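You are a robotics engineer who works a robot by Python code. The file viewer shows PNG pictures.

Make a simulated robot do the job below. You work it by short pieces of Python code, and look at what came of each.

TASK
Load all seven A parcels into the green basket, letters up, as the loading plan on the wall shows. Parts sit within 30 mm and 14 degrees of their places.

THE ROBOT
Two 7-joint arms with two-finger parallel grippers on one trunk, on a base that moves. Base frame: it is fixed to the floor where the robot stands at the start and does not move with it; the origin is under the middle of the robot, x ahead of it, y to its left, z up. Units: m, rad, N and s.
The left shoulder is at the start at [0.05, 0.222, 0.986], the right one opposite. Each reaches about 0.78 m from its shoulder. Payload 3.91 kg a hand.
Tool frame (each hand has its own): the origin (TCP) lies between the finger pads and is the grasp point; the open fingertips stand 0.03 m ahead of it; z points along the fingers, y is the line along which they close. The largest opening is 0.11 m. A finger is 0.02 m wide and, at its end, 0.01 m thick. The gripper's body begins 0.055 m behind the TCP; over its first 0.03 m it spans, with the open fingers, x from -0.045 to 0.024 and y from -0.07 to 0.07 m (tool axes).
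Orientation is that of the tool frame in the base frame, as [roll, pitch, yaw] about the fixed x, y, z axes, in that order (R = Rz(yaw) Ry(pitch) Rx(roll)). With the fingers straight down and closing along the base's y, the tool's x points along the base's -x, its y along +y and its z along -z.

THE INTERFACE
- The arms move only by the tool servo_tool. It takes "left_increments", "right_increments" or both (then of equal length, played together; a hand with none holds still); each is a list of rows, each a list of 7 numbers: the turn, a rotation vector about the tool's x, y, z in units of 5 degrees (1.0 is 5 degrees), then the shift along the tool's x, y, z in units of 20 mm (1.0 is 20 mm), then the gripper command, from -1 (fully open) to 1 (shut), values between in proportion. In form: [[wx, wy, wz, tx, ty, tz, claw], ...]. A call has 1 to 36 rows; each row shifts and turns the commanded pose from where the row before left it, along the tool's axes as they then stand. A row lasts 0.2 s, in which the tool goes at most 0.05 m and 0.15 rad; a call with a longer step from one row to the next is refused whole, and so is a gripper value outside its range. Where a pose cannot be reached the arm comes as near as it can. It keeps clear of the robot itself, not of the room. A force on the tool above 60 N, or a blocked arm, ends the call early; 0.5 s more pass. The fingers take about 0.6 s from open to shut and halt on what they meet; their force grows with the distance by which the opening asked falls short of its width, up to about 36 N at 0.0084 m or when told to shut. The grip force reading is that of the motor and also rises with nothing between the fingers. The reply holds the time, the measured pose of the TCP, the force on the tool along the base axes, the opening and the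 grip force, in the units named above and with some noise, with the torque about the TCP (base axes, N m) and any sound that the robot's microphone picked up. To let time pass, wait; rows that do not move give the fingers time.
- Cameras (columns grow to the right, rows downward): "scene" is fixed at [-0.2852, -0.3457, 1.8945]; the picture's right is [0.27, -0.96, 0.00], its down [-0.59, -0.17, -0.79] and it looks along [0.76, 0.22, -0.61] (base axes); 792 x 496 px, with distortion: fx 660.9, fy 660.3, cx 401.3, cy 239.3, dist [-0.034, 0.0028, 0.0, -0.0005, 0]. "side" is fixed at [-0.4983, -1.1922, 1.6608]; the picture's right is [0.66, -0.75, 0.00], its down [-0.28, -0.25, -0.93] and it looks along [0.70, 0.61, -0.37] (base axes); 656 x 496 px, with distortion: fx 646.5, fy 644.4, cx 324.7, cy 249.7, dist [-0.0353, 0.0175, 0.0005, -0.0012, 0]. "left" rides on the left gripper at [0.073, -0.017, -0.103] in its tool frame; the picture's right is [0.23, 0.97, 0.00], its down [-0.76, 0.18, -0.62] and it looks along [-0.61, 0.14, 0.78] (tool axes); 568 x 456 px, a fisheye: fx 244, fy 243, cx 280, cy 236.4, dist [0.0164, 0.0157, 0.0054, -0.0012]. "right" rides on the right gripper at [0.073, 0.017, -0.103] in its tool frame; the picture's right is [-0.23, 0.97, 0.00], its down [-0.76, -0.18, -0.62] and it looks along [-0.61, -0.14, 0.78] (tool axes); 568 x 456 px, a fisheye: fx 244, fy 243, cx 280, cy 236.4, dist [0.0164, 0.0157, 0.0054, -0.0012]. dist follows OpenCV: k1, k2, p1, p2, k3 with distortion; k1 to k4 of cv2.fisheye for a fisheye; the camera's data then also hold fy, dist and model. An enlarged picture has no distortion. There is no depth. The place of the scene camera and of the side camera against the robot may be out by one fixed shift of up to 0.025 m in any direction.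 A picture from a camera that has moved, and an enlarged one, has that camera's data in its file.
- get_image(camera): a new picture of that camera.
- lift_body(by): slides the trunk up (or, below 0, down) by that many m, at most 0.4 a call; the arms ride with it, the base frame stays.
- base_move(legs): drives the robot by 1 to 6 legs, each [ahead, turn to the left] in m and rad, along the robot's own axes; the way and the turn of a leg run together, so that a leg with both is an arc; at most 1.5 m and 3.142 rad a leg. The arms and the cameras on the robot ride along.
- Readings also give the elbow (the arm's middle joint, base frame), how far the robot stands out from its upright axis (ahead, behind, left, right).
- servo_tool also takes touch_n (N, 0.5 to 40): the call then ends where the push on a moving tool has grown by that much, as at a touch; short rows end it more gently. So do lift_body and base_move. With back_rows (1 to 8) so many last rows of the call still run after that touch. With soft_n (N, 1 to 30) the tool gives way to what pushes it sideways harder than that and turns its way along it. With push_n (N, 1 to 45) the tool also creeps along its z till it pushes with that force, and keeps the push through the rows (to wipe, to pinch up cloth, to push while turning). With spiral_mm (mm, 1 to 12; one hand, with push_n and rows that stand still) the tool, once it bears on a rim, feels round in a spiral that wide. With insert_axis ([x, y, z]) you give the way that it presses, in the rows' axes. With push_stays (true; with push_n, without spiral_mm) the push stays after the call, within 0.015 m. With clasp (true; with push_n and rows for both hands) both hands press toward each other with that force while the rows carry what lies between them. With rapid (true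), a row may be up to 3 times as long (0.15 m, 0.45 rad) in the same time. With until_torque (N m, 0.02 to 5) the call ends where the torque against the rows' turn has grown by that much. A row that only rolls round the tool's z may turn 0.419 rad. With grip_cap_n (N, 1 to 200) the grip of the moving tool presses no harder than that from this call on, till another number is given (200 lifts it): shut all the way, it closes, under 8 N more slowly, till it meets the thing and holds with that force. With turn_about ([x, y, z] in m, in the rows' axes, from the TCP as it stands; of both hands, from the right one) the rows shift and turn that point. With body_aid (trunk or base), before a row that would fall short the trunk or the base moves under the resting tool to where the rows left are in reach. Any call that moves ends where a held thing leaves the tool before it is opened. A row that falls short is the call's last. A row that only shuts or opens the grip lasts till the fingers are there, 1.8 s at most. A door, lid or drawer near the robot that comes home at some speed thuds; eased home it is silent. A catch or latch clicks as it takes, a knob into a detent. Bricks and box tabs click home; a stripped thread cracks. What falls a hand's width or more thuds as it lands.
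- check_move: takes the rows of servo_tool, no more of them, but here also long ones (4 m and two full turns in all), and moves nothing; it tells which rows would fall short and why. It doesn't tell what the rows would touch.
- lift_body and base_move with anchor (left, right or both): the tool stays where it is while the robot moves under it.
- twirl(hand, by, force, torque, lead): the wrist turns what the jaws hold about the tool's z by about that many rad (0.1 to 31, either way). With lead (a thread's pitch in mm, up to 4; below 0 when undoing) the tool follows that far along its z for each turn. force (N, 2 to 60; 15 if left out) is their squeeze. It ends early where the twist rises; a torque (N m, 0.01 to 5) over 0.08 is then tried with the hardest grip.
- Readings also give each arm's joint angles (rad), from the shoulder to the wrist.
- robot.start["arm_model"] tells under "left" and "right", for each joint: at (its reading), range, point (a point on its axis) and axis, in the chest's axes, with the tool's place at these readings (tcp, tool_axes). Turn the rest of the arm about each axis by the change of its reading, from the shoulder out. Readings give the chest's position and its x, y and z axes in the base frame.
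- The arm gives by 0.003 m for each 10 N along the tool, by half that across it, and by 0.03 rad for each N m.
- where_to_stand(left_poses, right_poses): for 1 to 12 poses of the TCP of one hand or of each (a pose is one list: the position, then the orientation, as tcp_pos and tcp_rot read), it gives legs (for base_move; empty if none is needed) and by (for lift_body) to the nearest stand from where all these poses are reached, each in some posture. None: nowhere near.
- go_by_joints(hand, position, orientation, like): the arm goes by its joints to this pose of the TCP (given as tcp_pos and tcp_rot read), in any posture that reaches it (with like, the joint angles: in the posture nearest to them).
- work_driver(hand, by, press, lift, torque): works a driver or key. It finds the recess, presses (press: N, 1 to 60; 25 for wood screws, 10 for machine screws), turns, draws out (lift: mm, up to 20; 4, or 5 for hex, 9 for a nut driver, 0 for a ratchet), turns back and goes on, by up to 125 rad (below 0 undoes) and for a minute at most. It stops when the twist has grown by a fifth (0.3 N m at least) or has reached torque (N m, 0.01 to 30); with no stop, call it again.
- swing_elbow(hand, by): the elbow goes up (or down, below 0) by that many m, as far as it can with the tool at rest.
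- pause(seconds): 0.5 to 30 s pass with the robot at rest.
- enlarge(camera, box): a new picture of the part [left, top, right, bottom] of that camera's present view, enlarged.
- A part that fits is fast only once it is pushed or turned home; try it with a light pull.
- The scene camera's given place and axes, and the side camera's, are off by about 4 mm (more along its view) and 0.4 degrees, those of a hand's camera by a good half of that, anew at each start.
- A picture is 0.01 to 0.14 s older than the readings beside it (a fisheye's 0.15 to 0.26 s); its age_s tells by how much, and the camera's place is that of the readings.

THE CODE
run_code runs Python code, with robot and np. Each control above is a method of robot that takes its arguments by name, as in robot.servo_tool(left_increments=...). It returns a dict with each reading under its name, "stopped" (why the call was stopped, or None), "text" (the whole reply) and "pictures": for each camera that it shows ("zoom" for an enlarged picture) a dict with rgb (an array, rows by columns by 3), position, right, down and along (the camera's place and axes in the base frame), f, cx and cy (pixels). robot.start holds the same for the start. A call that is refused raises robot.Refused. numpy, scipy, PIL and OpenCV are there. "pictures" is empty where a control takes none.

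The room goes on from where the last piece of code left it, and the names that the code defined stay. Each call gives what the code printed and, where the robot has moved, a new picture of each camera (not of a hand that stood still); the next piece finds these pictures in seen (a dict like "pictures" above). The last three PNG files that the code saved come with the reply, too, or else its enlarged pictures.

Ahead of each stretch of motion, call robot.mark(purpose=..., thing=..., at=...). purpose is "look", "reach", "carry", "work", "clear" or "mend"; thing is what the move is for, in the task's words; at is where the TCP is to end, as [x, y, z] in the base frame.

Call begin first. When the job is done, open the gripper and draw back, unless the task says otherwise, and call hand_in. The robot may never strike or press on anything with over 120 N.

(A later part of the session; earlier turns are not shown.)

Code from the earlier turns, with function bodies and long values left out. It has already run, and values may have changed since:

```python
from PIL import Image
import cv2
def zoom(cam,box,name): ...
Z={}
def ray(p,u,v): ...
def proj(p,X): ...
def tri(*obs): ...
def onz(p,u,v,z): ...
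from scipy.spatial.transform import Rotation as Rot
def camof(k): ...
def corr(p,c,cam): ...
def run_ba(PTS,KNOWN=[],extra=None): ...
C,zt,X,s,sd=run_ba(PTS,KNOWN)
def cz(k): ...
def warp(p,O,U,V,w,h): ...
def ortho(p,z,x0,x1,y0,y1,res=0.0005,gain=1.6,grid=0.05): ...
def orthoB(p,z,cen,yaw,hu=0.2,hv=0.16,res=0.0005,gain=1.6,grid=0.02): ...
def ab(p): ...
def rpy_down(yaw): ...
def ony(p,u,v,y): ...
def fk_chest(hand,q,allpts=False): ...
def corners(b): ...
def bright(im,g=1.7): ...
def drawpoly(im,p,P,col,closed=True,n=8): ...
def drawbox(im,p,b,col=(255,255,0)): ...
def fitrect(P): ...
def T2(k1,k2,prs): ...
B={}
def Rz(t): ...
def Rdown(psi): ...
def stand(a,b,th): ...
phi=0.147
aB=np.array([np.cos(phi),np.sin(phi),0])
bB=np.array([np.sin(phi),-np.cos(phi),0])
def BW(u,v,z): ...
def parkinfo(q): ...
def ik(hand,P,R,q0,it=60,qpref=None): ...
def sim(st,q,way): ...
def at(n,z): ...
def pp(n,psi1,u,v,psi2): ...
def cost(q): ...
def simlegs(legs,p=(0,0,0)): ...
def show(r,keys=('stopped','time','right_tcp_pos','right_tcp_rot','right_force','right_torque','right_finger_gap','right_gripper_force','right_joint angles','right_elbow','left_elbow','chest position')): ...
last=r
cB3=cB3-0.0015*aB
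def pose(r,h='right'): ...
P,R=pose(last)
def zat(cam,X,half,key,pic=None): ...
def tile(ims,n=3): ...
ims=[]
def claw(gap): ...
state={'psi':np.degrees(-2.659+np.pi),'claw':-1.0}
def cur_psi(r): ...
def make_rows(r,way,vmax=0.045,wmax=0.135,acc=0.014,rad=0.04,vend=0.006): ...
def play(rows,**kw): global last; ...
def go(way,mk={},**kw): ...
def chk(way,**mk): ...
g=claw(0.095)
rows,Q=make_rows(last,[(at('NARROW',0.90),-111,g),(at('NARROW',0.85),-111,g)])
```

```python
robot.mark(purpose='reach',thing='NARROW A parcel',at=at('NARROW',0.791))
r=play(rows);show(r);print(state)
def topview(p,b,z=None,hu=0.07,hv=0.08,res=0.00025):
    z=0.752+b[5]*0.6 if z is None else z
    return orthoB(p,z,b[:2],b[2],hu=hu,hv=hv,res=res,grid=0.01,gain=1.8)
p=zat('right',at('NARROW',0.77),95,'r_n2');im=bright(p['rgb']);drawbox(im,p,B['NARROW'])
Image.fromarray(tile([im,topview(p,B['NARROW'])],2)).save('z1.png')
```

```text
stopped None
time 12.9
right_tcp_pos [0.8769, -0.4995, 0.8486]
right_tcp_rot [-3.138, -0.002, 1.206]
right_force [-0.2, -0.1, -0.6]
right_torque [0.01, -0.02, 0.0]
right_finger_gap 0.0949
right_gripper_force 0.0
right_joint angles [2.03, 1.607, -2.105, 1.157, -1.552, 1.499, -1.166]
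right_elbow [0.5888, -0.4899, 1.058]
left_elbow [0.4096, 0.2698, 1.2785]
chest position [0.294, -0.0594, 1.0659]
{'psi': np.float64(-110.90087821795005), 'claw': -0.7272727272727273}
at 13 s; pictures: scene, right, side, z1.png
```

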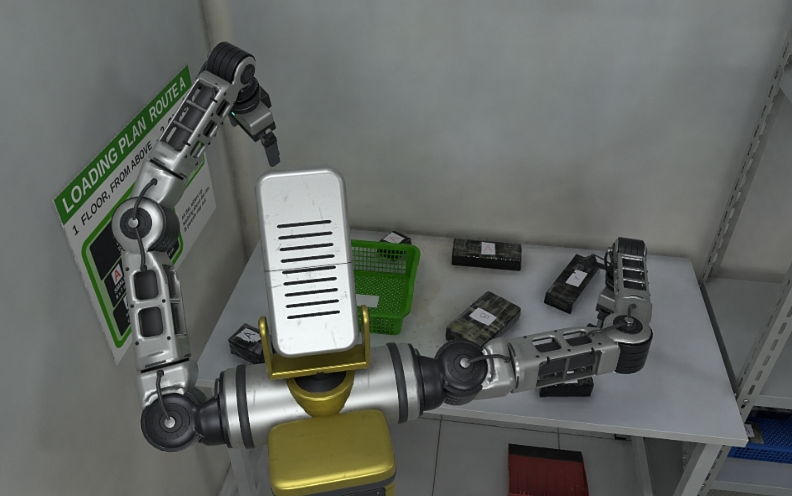

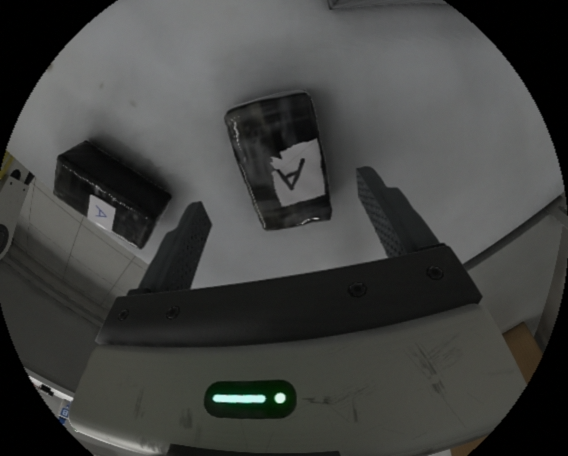

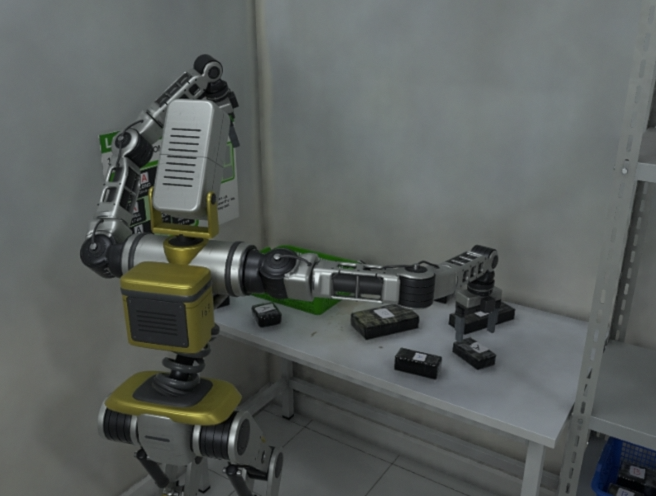

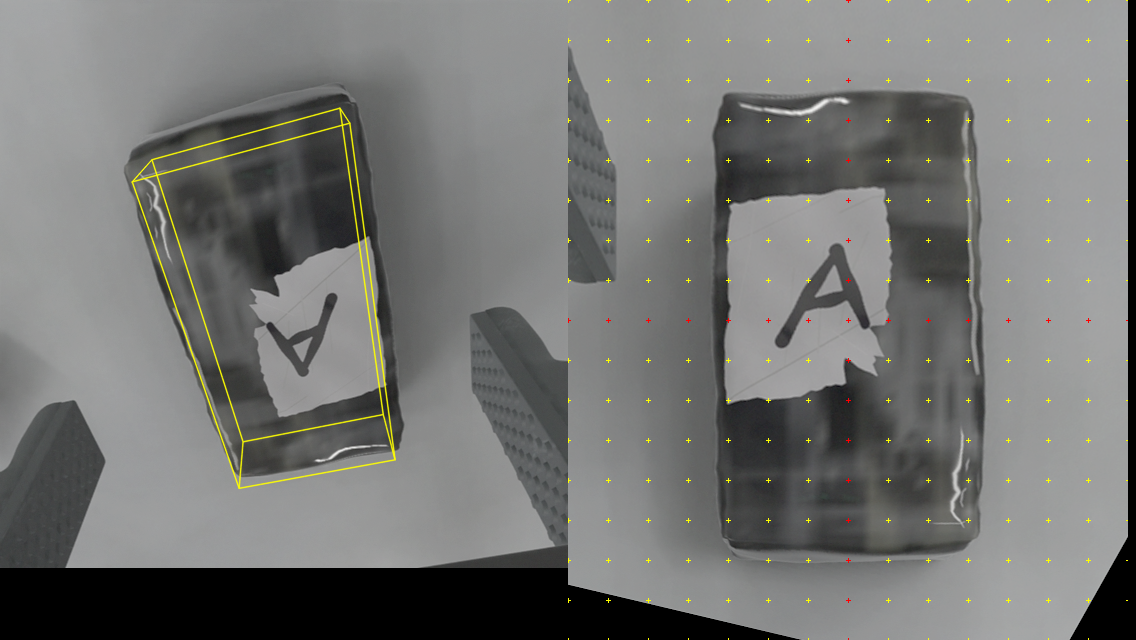

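```python
ims=[]
for k,n,z in [('s3','NARROW',0.785),('d3','NARROW',0.785),('r_n2','NARROW',0.785),('s3','SLIM',0.7975),('r1','SLIM',0.7975),('r_s2','SLIM',0.7975)]:
    if k=='r_s2': zat('right',at('SLIM',0.79),60,'r_s2')
    ims.append(topview(cz(k),B[n],z,hu=0.05,hv=0.065))
Image.fromarray(tile(ims,3)).save('z1.png')
g1=robot.get_image(camera='right');print(g1['text'],{a:b for a,b in g1['pictures']['right'].items() if a!='rgb'})
P,R=pose(last)
ims=[]
for sgn in(-1,1):
    F=[P+R@[x,sgn*0.0475,z] for x,z in[(0.01,0),(0.01,0.03),(-0.01,0.03),(-0.01,0)]]
    p=zat('right',P+R@[0,sgn*0.0475,0.02],45,'r_f');im=bright(p['rgb'],2.2);drawpoly(im,p,F,(255,255,0),False);ims.append(im)
Image.fromarray(tile(ims,2)).save('z2.png')
```

```text
taken {'position': array([ 0.9183, -0.437 ,  0.9523]), 'right': array([ 0.8277, -0.5612, -0.0044]), 'down': array([-0.4365, -0.6488,  0.6234]), 'along': array([-0.3527, -0.5141, -0.7819]), 'f': 244.0, 'cx': 280.0, 'cy': 236.4, 'fy': 243.0, 'dist': array([ 0.0164,  0.0157,  0.0054, -0.0012]), 'model': 'fisheye', 'age_s': 0.23}
at 13 s; pictures: z1.png, z2.png
```

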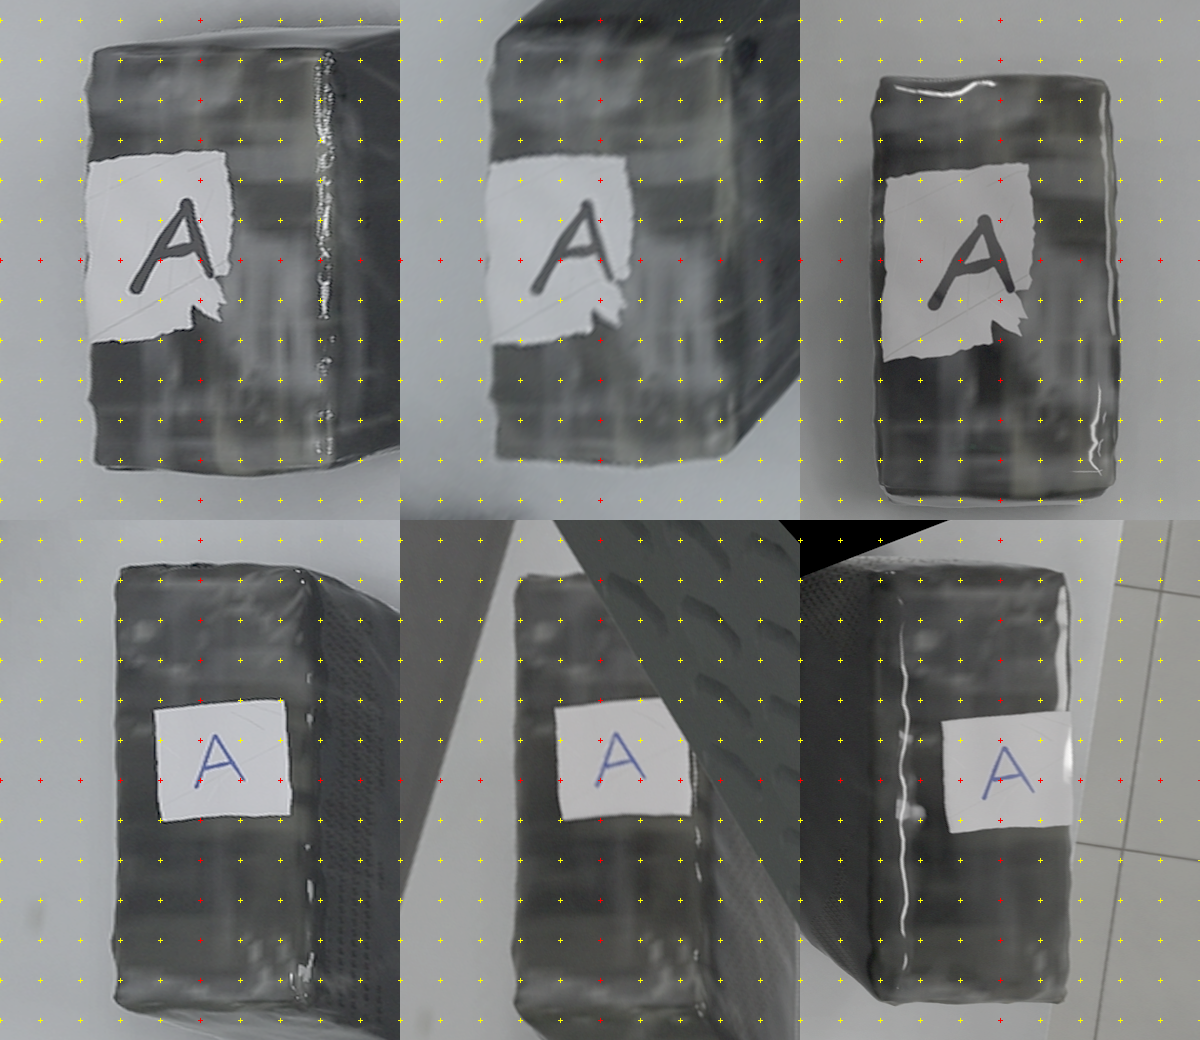

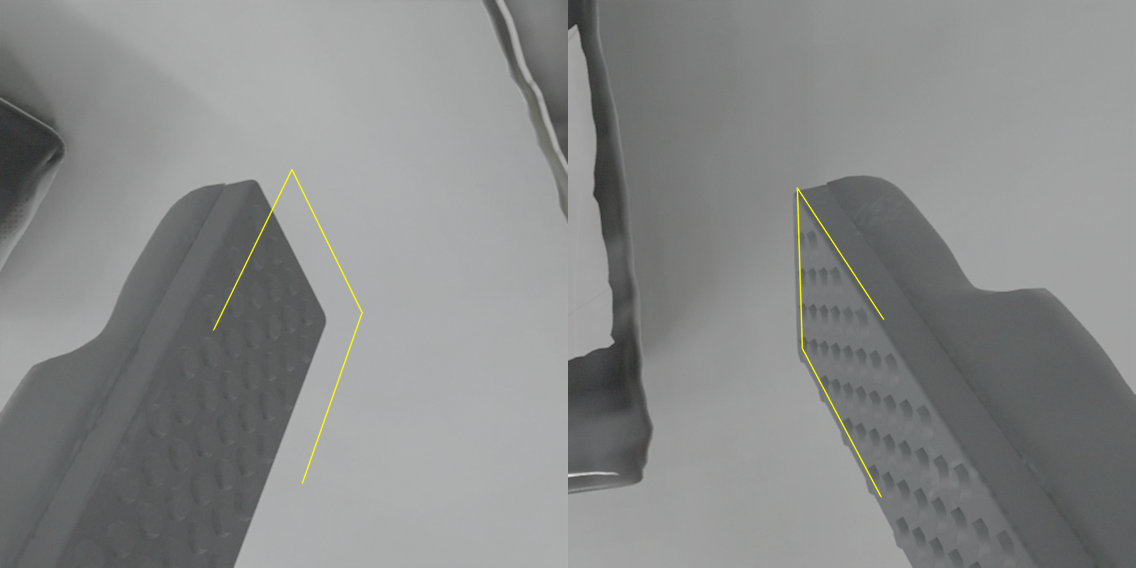

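```python
def shiftbox(n,du,dv,dyaw=0):
    b=B[n];b[0]+=dv*np.cos(b[2])+du*np.sin(b[2]);b[1]+=dv*np.sin(b[2])-du*np.cos(b[2]);b[2]+=np.radians(dyaw)
shiftbox('NARROW',0,-0.003)
def grip(n,z,psi,off=0.0):
    b=B[n];P=np.array(at(n,z))+off*np.array([np.cos(b[2]),np.sin(b[2]),0])
    rows,Q=make_rows(last,[(P,psi,state['claw'])])
    rows+=[[0,0,0,0,0,0,1.0]]*2
    return play(rows,grip_cap_n=25)
r=grip('NARROW',0.791,-111);show(r)
def inhand(zrel,name='z1.png',hv=0.08):
    P,R=pose(last)
    Z['r_h']=robot.enlarge(camera='right',box=[130,20,430,300])['pictures']['zoom'];p=cz('r_h')
    ims=[bright(p['rgb'])]+[orthoB(p,P[2]+z,P[:2],np.radians(state['psi']),hu=0.06,hv=hv,res=0.00025,grid=0.01,gain=1.9) for z in zrel]
    Image.fromarray(tile(ims,len(ims))).save(name)
inhand([-0.008,-0.024])
```

```text
stopped None
time 15.7
right_tcp_pos [0.8777, -0.5009, 0.7948]
right_tcp_rot [3.141, 0.007, 1.204]
right_force [0.3, -0.9, -0.7]
right_torque [0.0, 0.0, 0.03]
right_finger_gap 0.0655
right_gripper_force 21.9
right_joint angles [1.888, 1.56, -2.203, 1.119, -1.433, 1.293, -1.182]
right_elbow [0.6002, -0.4865, 1.0624]
left_elbow [0.4096, 0.2698, 1.2785]
chest position [0.294, -0.0594, 1.0659]
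at 16 s; pictures: scene, right, side, z1.png
```

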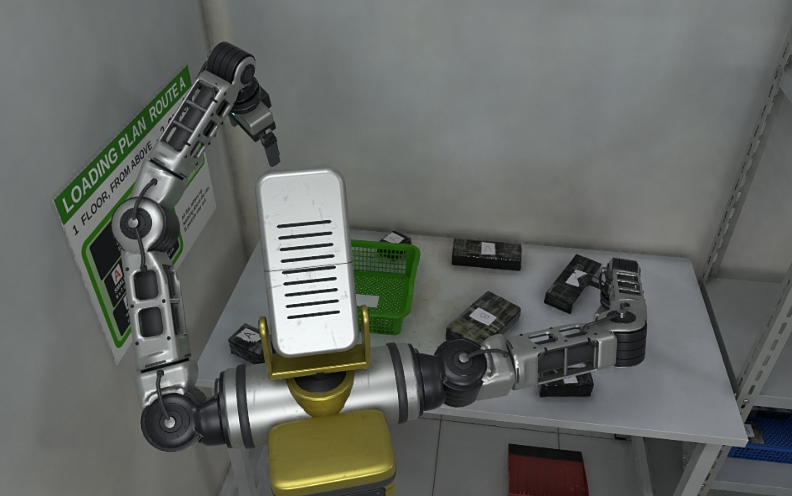

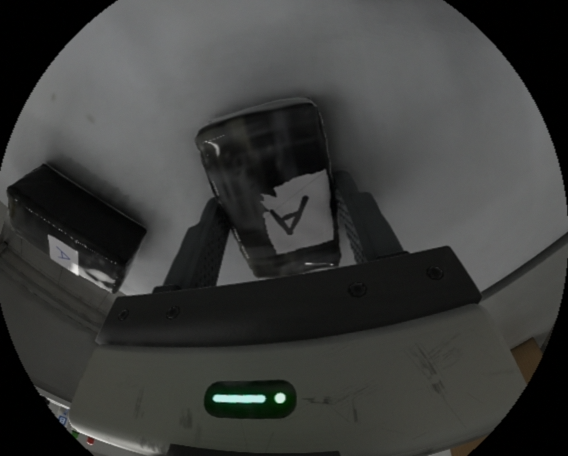

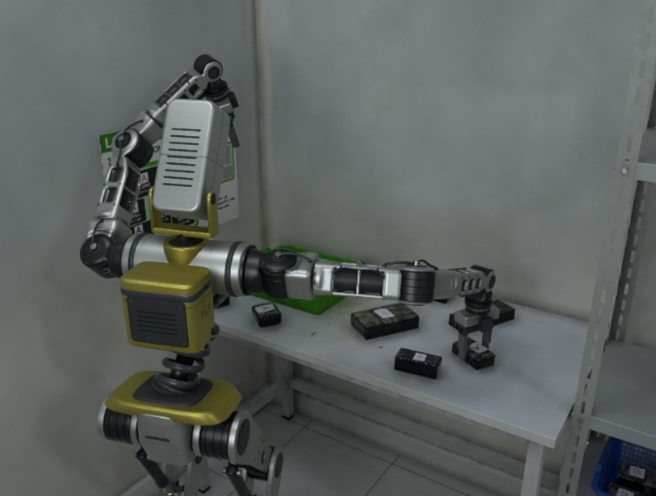

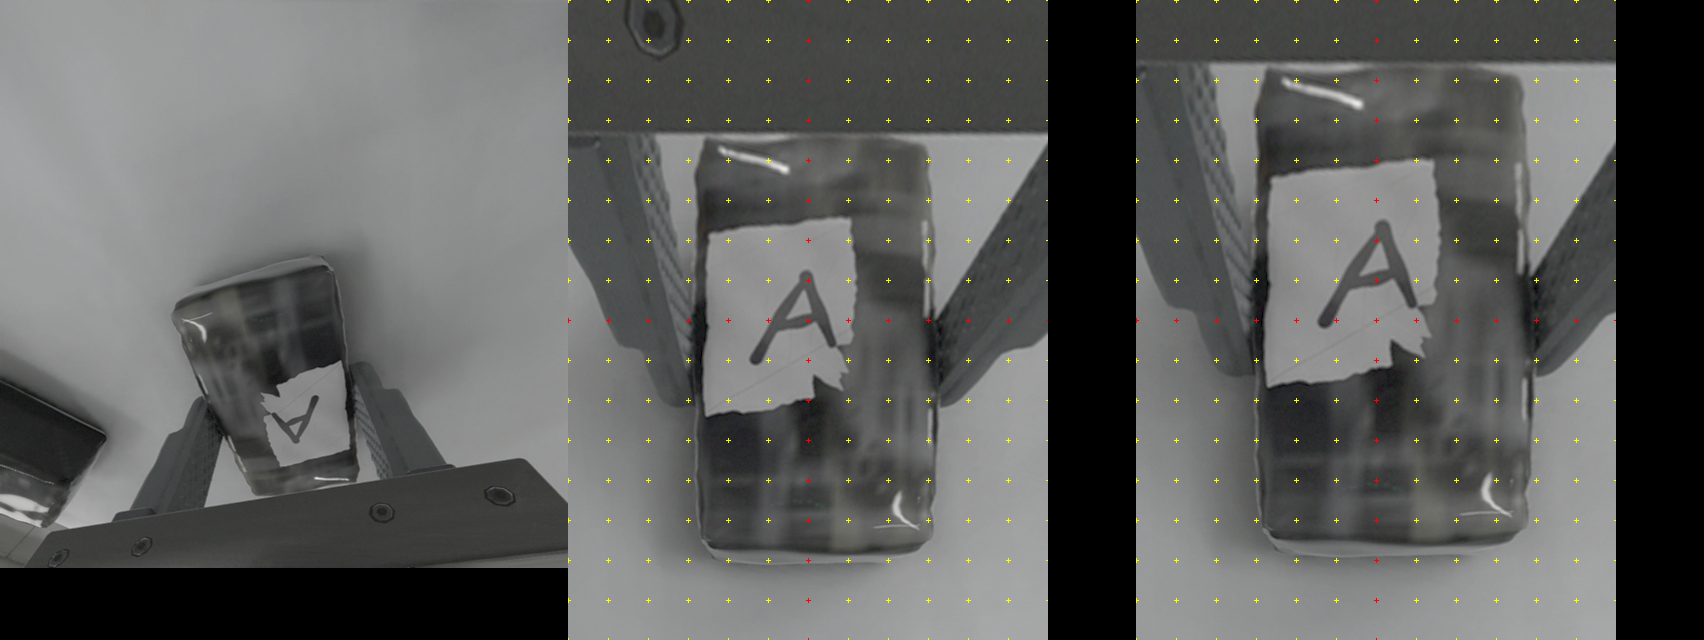

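```python
PSV=np.degrees(phi)-90
def uv(P): d=np.array(P)-cB3;return np.array([d@bB,d@aB,P[2]])
def rrect(hu,hv,rad,z):
    out=[]
    for cu,cv,a0 in[(1,1,0),(-1,1,90),(-1,-1,180),(1,-1,270)]:
        for a in np.radians(np.linspace(a0,a0+90,5)): out.append(BW(cu*(hu-rad)+rad*np.cos(a),cv*(hv-rad)+rad*np.sin(a),z))
    return out
def drawbasket(im,p):
    drawpoly(im,p,rrect(.144,.111,.012,.755),(255,0,255));drawpoly(im,p,rrect(.168,.136,.035,.838),(255,0,255));drawpoly(im,p,rrect(.156,.123,.023,.838),(255,0,255))
def still(n=1): return [[0,0,0,0,0,0,state['claw']]]*n
robot.mark(purpose='carry',thing='NARROW A parcel',at=BW(-.0825,-.067,0.798).tolist())
P,_=pose(last)
rows,Q=make_rows(last,[(P+[0,0,0.07],-111,1),(BW(0.25,-.06,0.925),-92,1),(BW(-.0825,-.067,0.925),PSV,1,0.05),(BW(-.0825,-.067,0.83),PSV,1)])
r=play(rows+still());show(r);print(uv(r['right_tcp_pos']),state)
def look(zs=(0.755,),half=75):
    Z['r_v']=robot.enlarge(camera='right',box=[90,0,470,300])['pictures']['zoom'];pr=cz('r_v')
    pl=zat('left',BW(0,0,0.79),half,'l_v')
    a=bright(pr['rgb']);b=bright(pl['rgb']);drawbasket(a,pr);drawbasket(b,pl)
    Image.fromarray(tile([a,b],2)).save('z1.png')
    Image.fromarray(np.vstack([np.hstack([orthoB(p,z,cB3,phi,hu=0.18,hv=0.14,res=0.0004,gain=1.9) for p in(pr,pl)]) for z in zs])).save('z2.png')
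look((0.755,0.818),85)
```

```text
stopped None
time 20.6
right_tcp_pos [0.791, 0.1957, 0.8307]
right_tcp_rot [3.136, -0.006, 1.715]
right_force [0.0, 0.3, -1.5]
right_torque [-0.02, -0.02, 0.01]
right_finger_gap 0.0655
right_gripper_force 22.0
right_joint angles [1.593, -0.01, -1.836, 0.822, -1.374, 1.386, -0.419]
right_elbow [0.6976, -0.0759, 1.0674]
left_elbow [0.4096, 0.2698, 1.2785]
chest position [0.2941, -0.0594, 1.0657]
[-0.0833 -0.069   0.8307] {'psi': np.float64(-81.73966075625442), 'claw': 1.0}
at 21 s; pictures: scene, right, side, z1.png, z2.png
```

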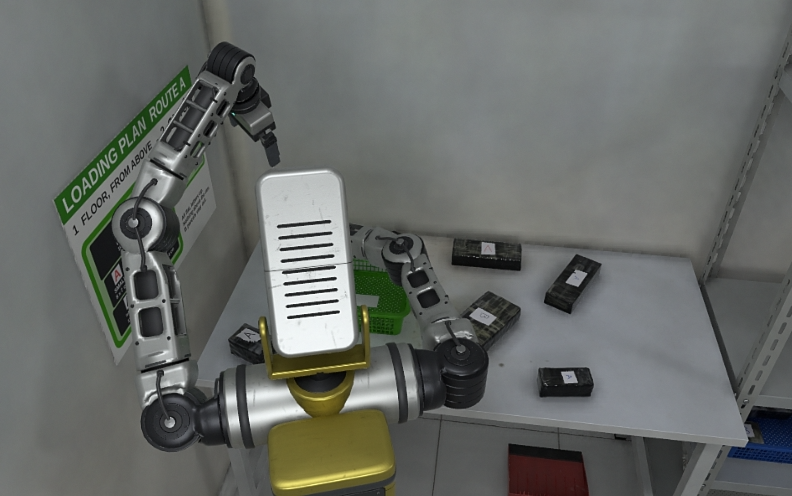

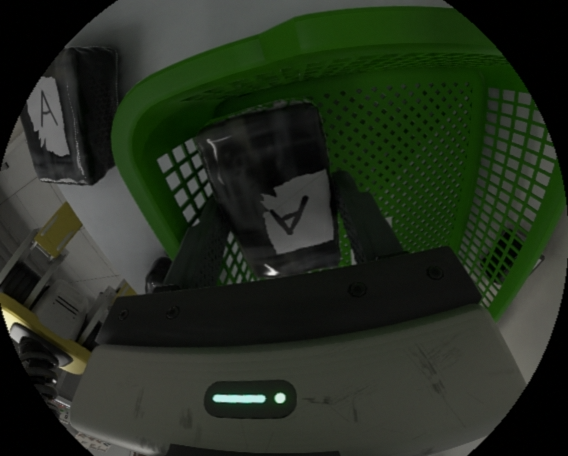

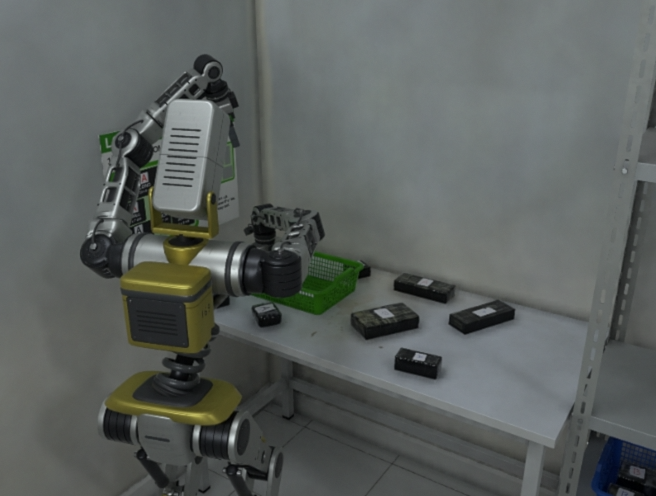

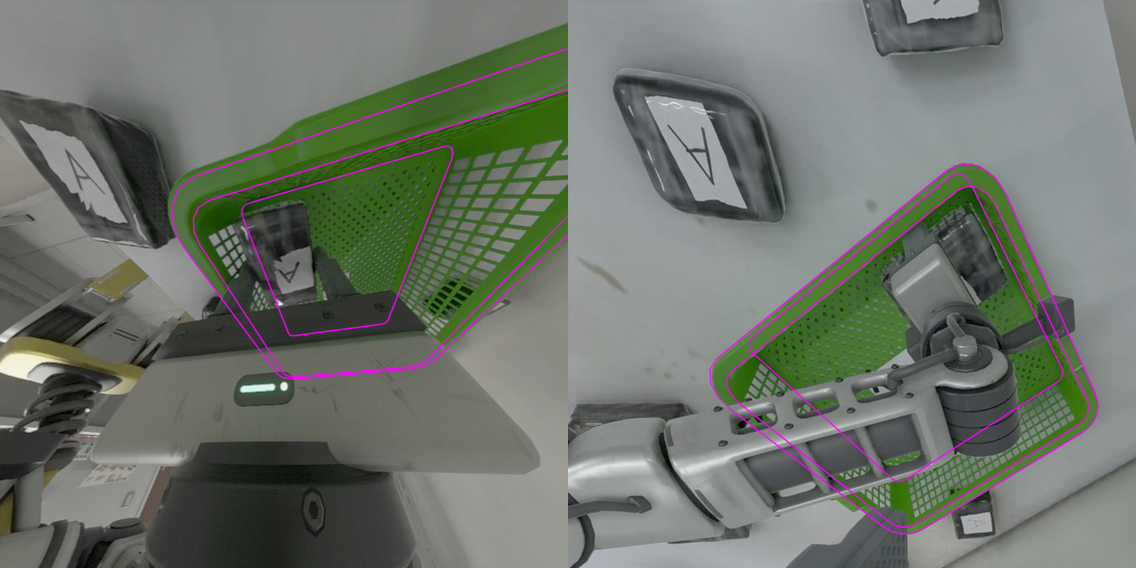

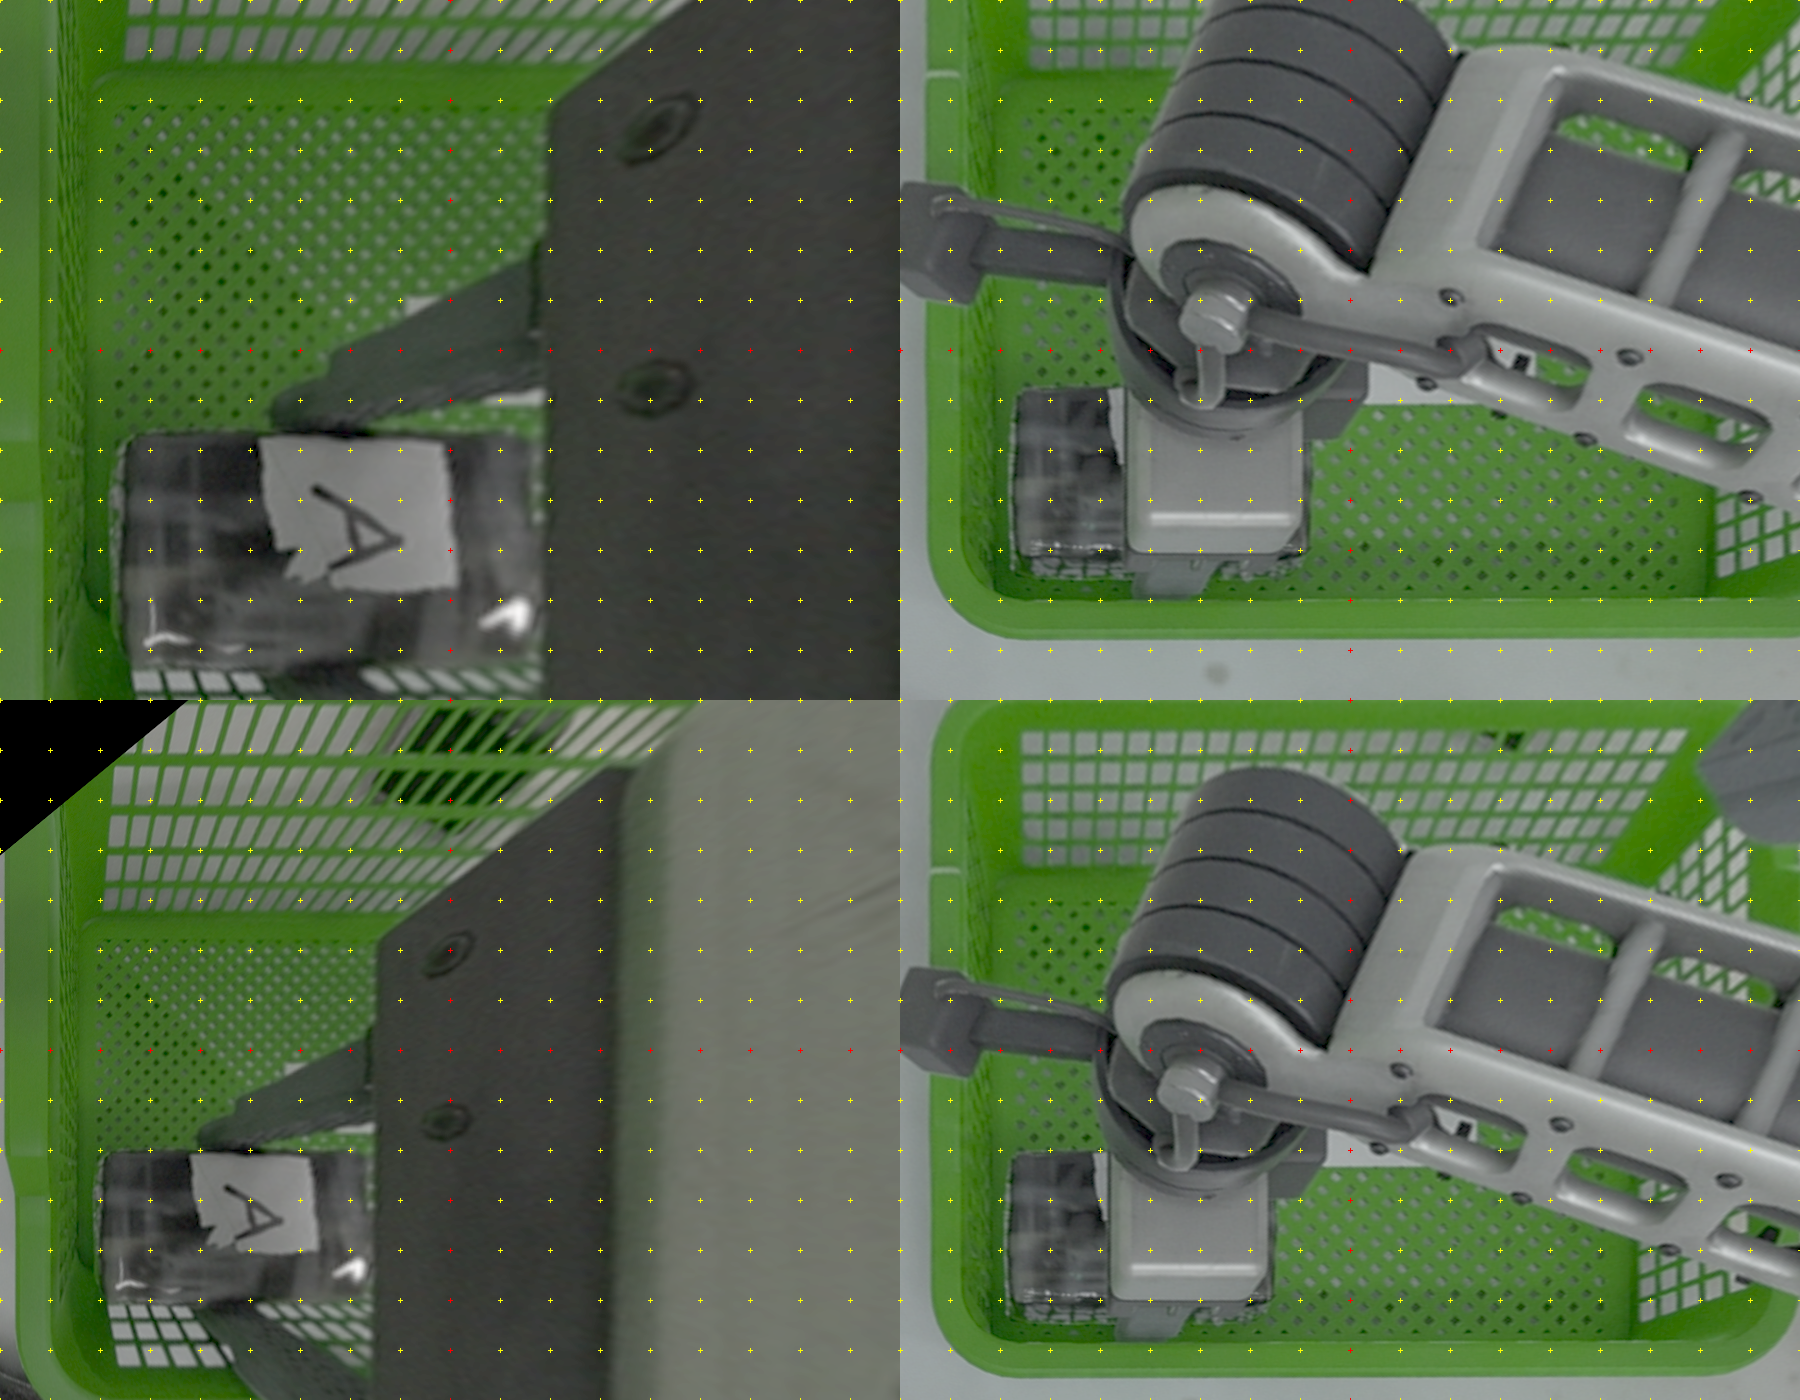

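```python
def lower(du,dv,z,psi,touch=3.0,zs=None):
    P,_=pose(last);T=P+du*bB+dv*aB
    zs=P[2]-0.008 if zs is None else zs
    rows,Q=make_rows(last,[([T[0],T[1],zs],psi,state['claw'],0.004),([T[0],T[1],z],psi,state['claw'])],vmax=0.005,wmax=0.03,vend=0.004)
    return play(rows,touch_n=touch)
r=lower(-0.001,0.0028,0.793,PSV);print(r['text']);print(uv(r['right_tcp_pos']))
look((0.755,0.785),85)
```

```text
time: 22.9
left_tcp_pos: [0.6962, 0.2259, 1.3007]
left_tcp_rot: [2.769, 0.292, 2.535]
left_force: [-0.1, 0.2, 0.5]
left_torque: [0.01, -0.01, -0.03]
left_finger_gap: 0.1099
left_gripper_force: 0.0
left_joint angles: [2.367, 0.12, -1.426, 0.784, 1.74, -1.883, -0.293]
left_elbow: [0.4111, 0.2716, 1.2796]
right_tcp_pos: [0.7942, 0.1984, 0.7977]
right_tcp_rot: [-3.14, 0.0, 1.721]
right_force: [0.7, 0.0, -0.6]
right_torque: [-0.03, 0.0, -0.01]
right_finger_gap: 0.0655
right_gripper_force: 21.9
right_joint angles: [1.522, -0.058, -1.852, 0.716, -1.391, 1.353, -0.475]
right_elbow: [0.6864, -0.0652, 1.0468]
right joints allow a turn about the tool's z of: [3.491, -2.443]
trunk travel left (down, up): [-0.308, 0.175]
robot x, y, heading: [0.2898, -0.056, 0.481]
stands out: [0.627, 0.293, 0.306, 0.293]
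chest position: [0.294, -0.0594, 1.0657]
chest axes: [[0.8851, 0.4655, 0.0001], [-0.4655, 0.8851, 0.0], [-0.0001, 0.0, 1.0]]
stopped in row 8 (right hand): the force on the tool changed by as much as was asked; the commanded pose now lies on the row's line, as far along as the tool got
[-0.0855 -0.0654  0.7977]
at 23 s; pictures: scene, right, side, z1.png, z2.png
```

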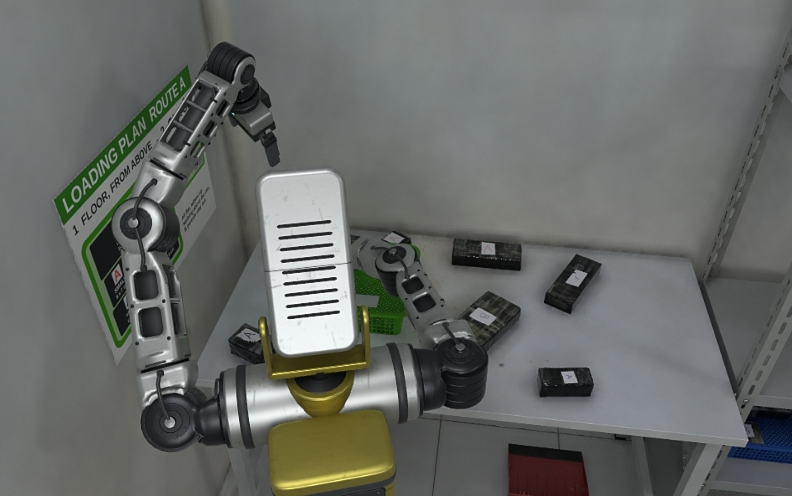

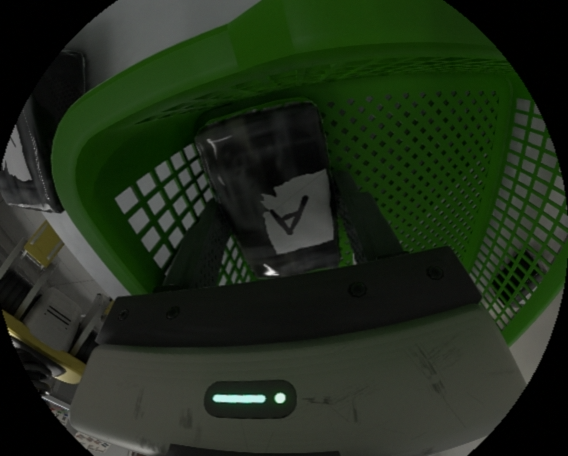

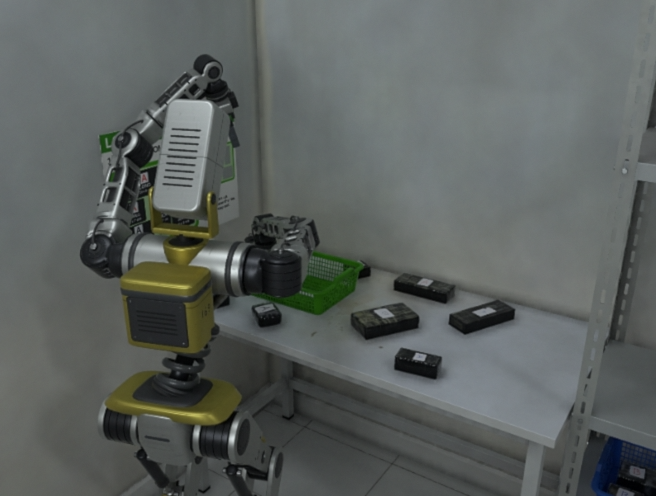

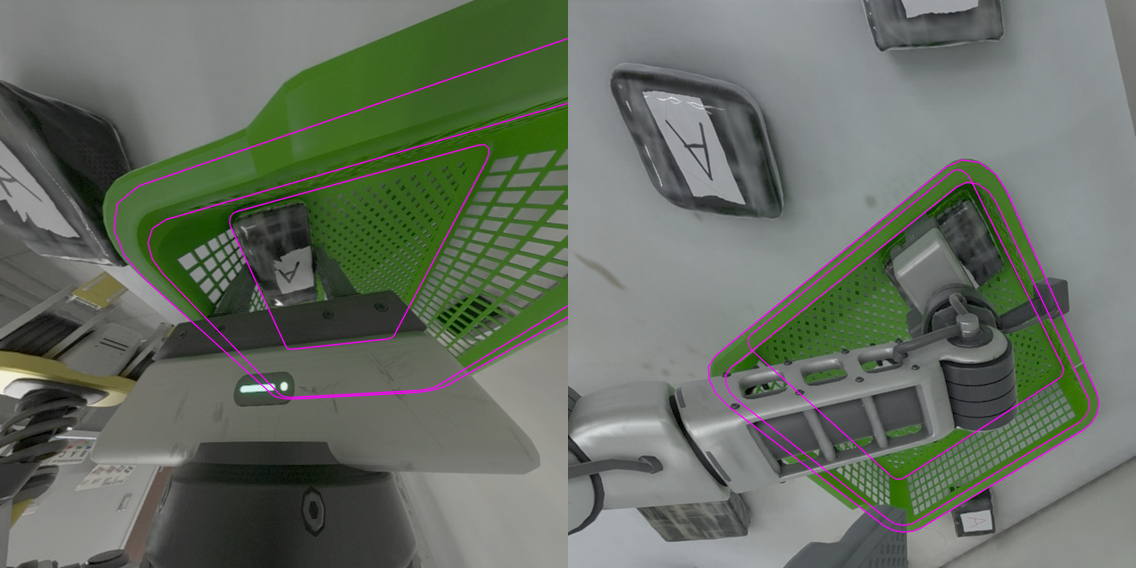

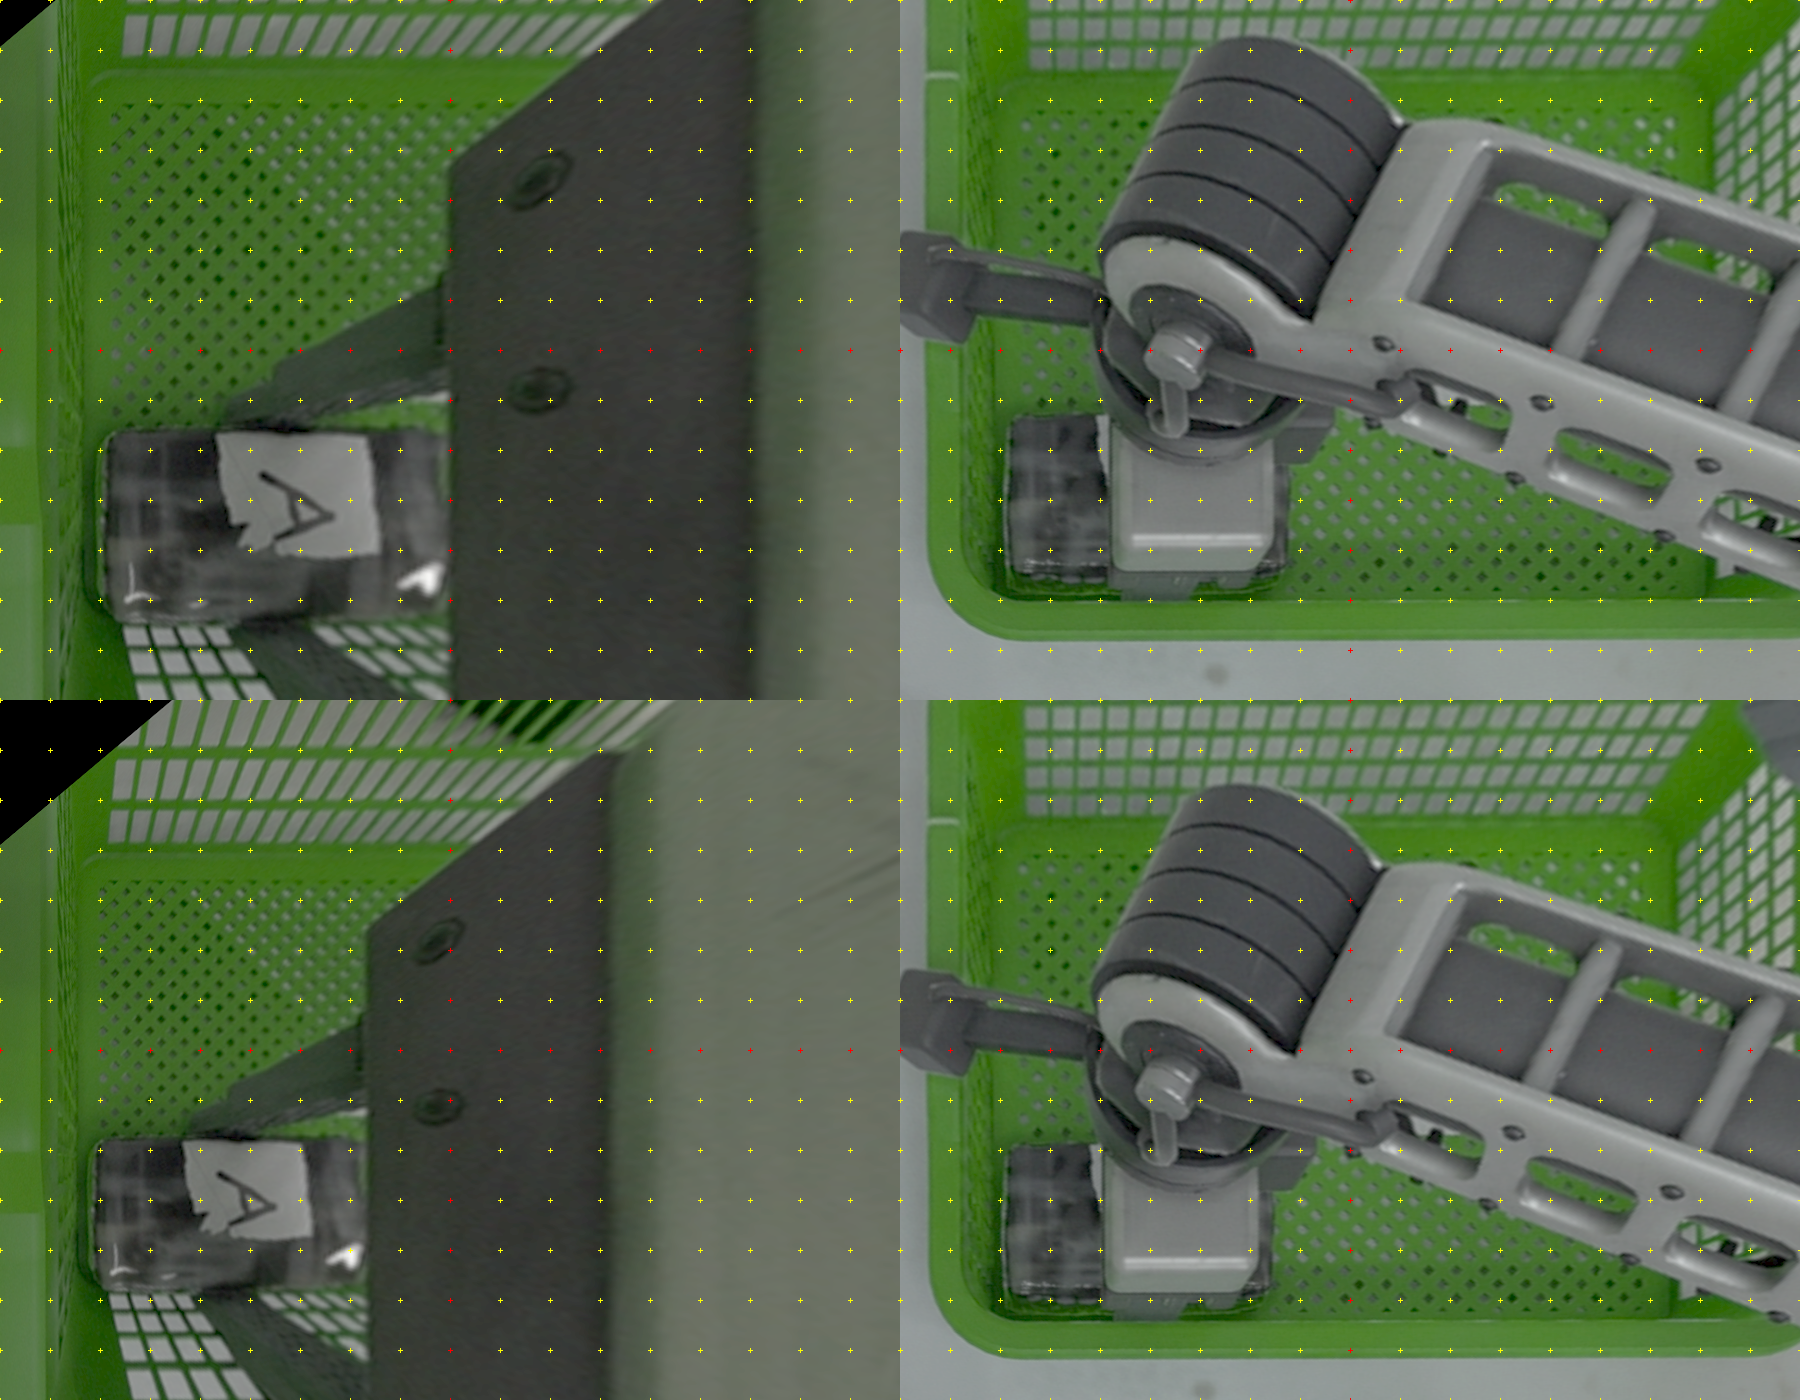

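```python
def release(gap,thing):
    P,_=pose(last)
    robot.mark(purpose='clear',thing=thing,at=P.tolist())
    return play([[0,0,0,0,0,0,claw(gap)]])
B['SQUARE'][:2]+=[0.0,0.001]
P,_=pose(last);g0=claw(0.0715);g=claw(0.103)
way=[(P+[0,0,0.045],PSV,g0,0.002),([P[0],P[1],0.905],PSV,claw(0.08),0.035),(at('SQUARE',0.905),-118.5,g,0.045),(at('SQUARE',0.797),-118.5,g)]
chk(way)
r=release(0.0715,'NARROW A parcel');show(r,('stopped','right_finger_gap','right_force','right_tcp_pos'))
if r['right_finger_gap']>0.069:
    robot.mark(purpose='reach',thing='SQUARE A parcel',at=at('SQUARE',0.797))
    rows,Q=make_rows(last,way)
    r=play(rows+[[0,0,0,0,0,0,state['claw']*0+g],[0,0,0,0,0,0,1.0]]);show(r)
    inhand([-0.005,-0.025])
    pl=zat('left',BW(0,0,0.79),85,'l_v');Image.fromarray(orthoB(pl,0.775,cB3,phi,hu=0.18,hv=0.14,res=0.0004,gain=1.9)).save('z2.png')
```

```text
4 every row is in reach
stopped None
right_finger_gap 0.0717
right_force [-1.1, 0.2, 0.2]
right_tcp_pos [0.7948, 0.1963, 0.7962]
stopped None
time 27.8
right_tcp_pos [0.6591, 0.0636, 0.7976]
right_tcp_rot [3.14, -0.003, 1.071]
right_force [0.2, 0.0, 0.7]
right_torque [-0.01, 0.0, 0.01]
right_finger_gap 0.0764
right_gripper_force 21.5
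right_joint angles [1.696, 0.415, -1.979, 1.887, -1.573, 1.197, 0.862]
right_elbow [0.7381, -0.1936, 1.0936]
left_elbow [0.4091, 0.2703, 1.2814]
chest position [0.294, -0.0594, 1.0656]
at 28 s; pictures: scene, right, side, z1.png, z2.png
```

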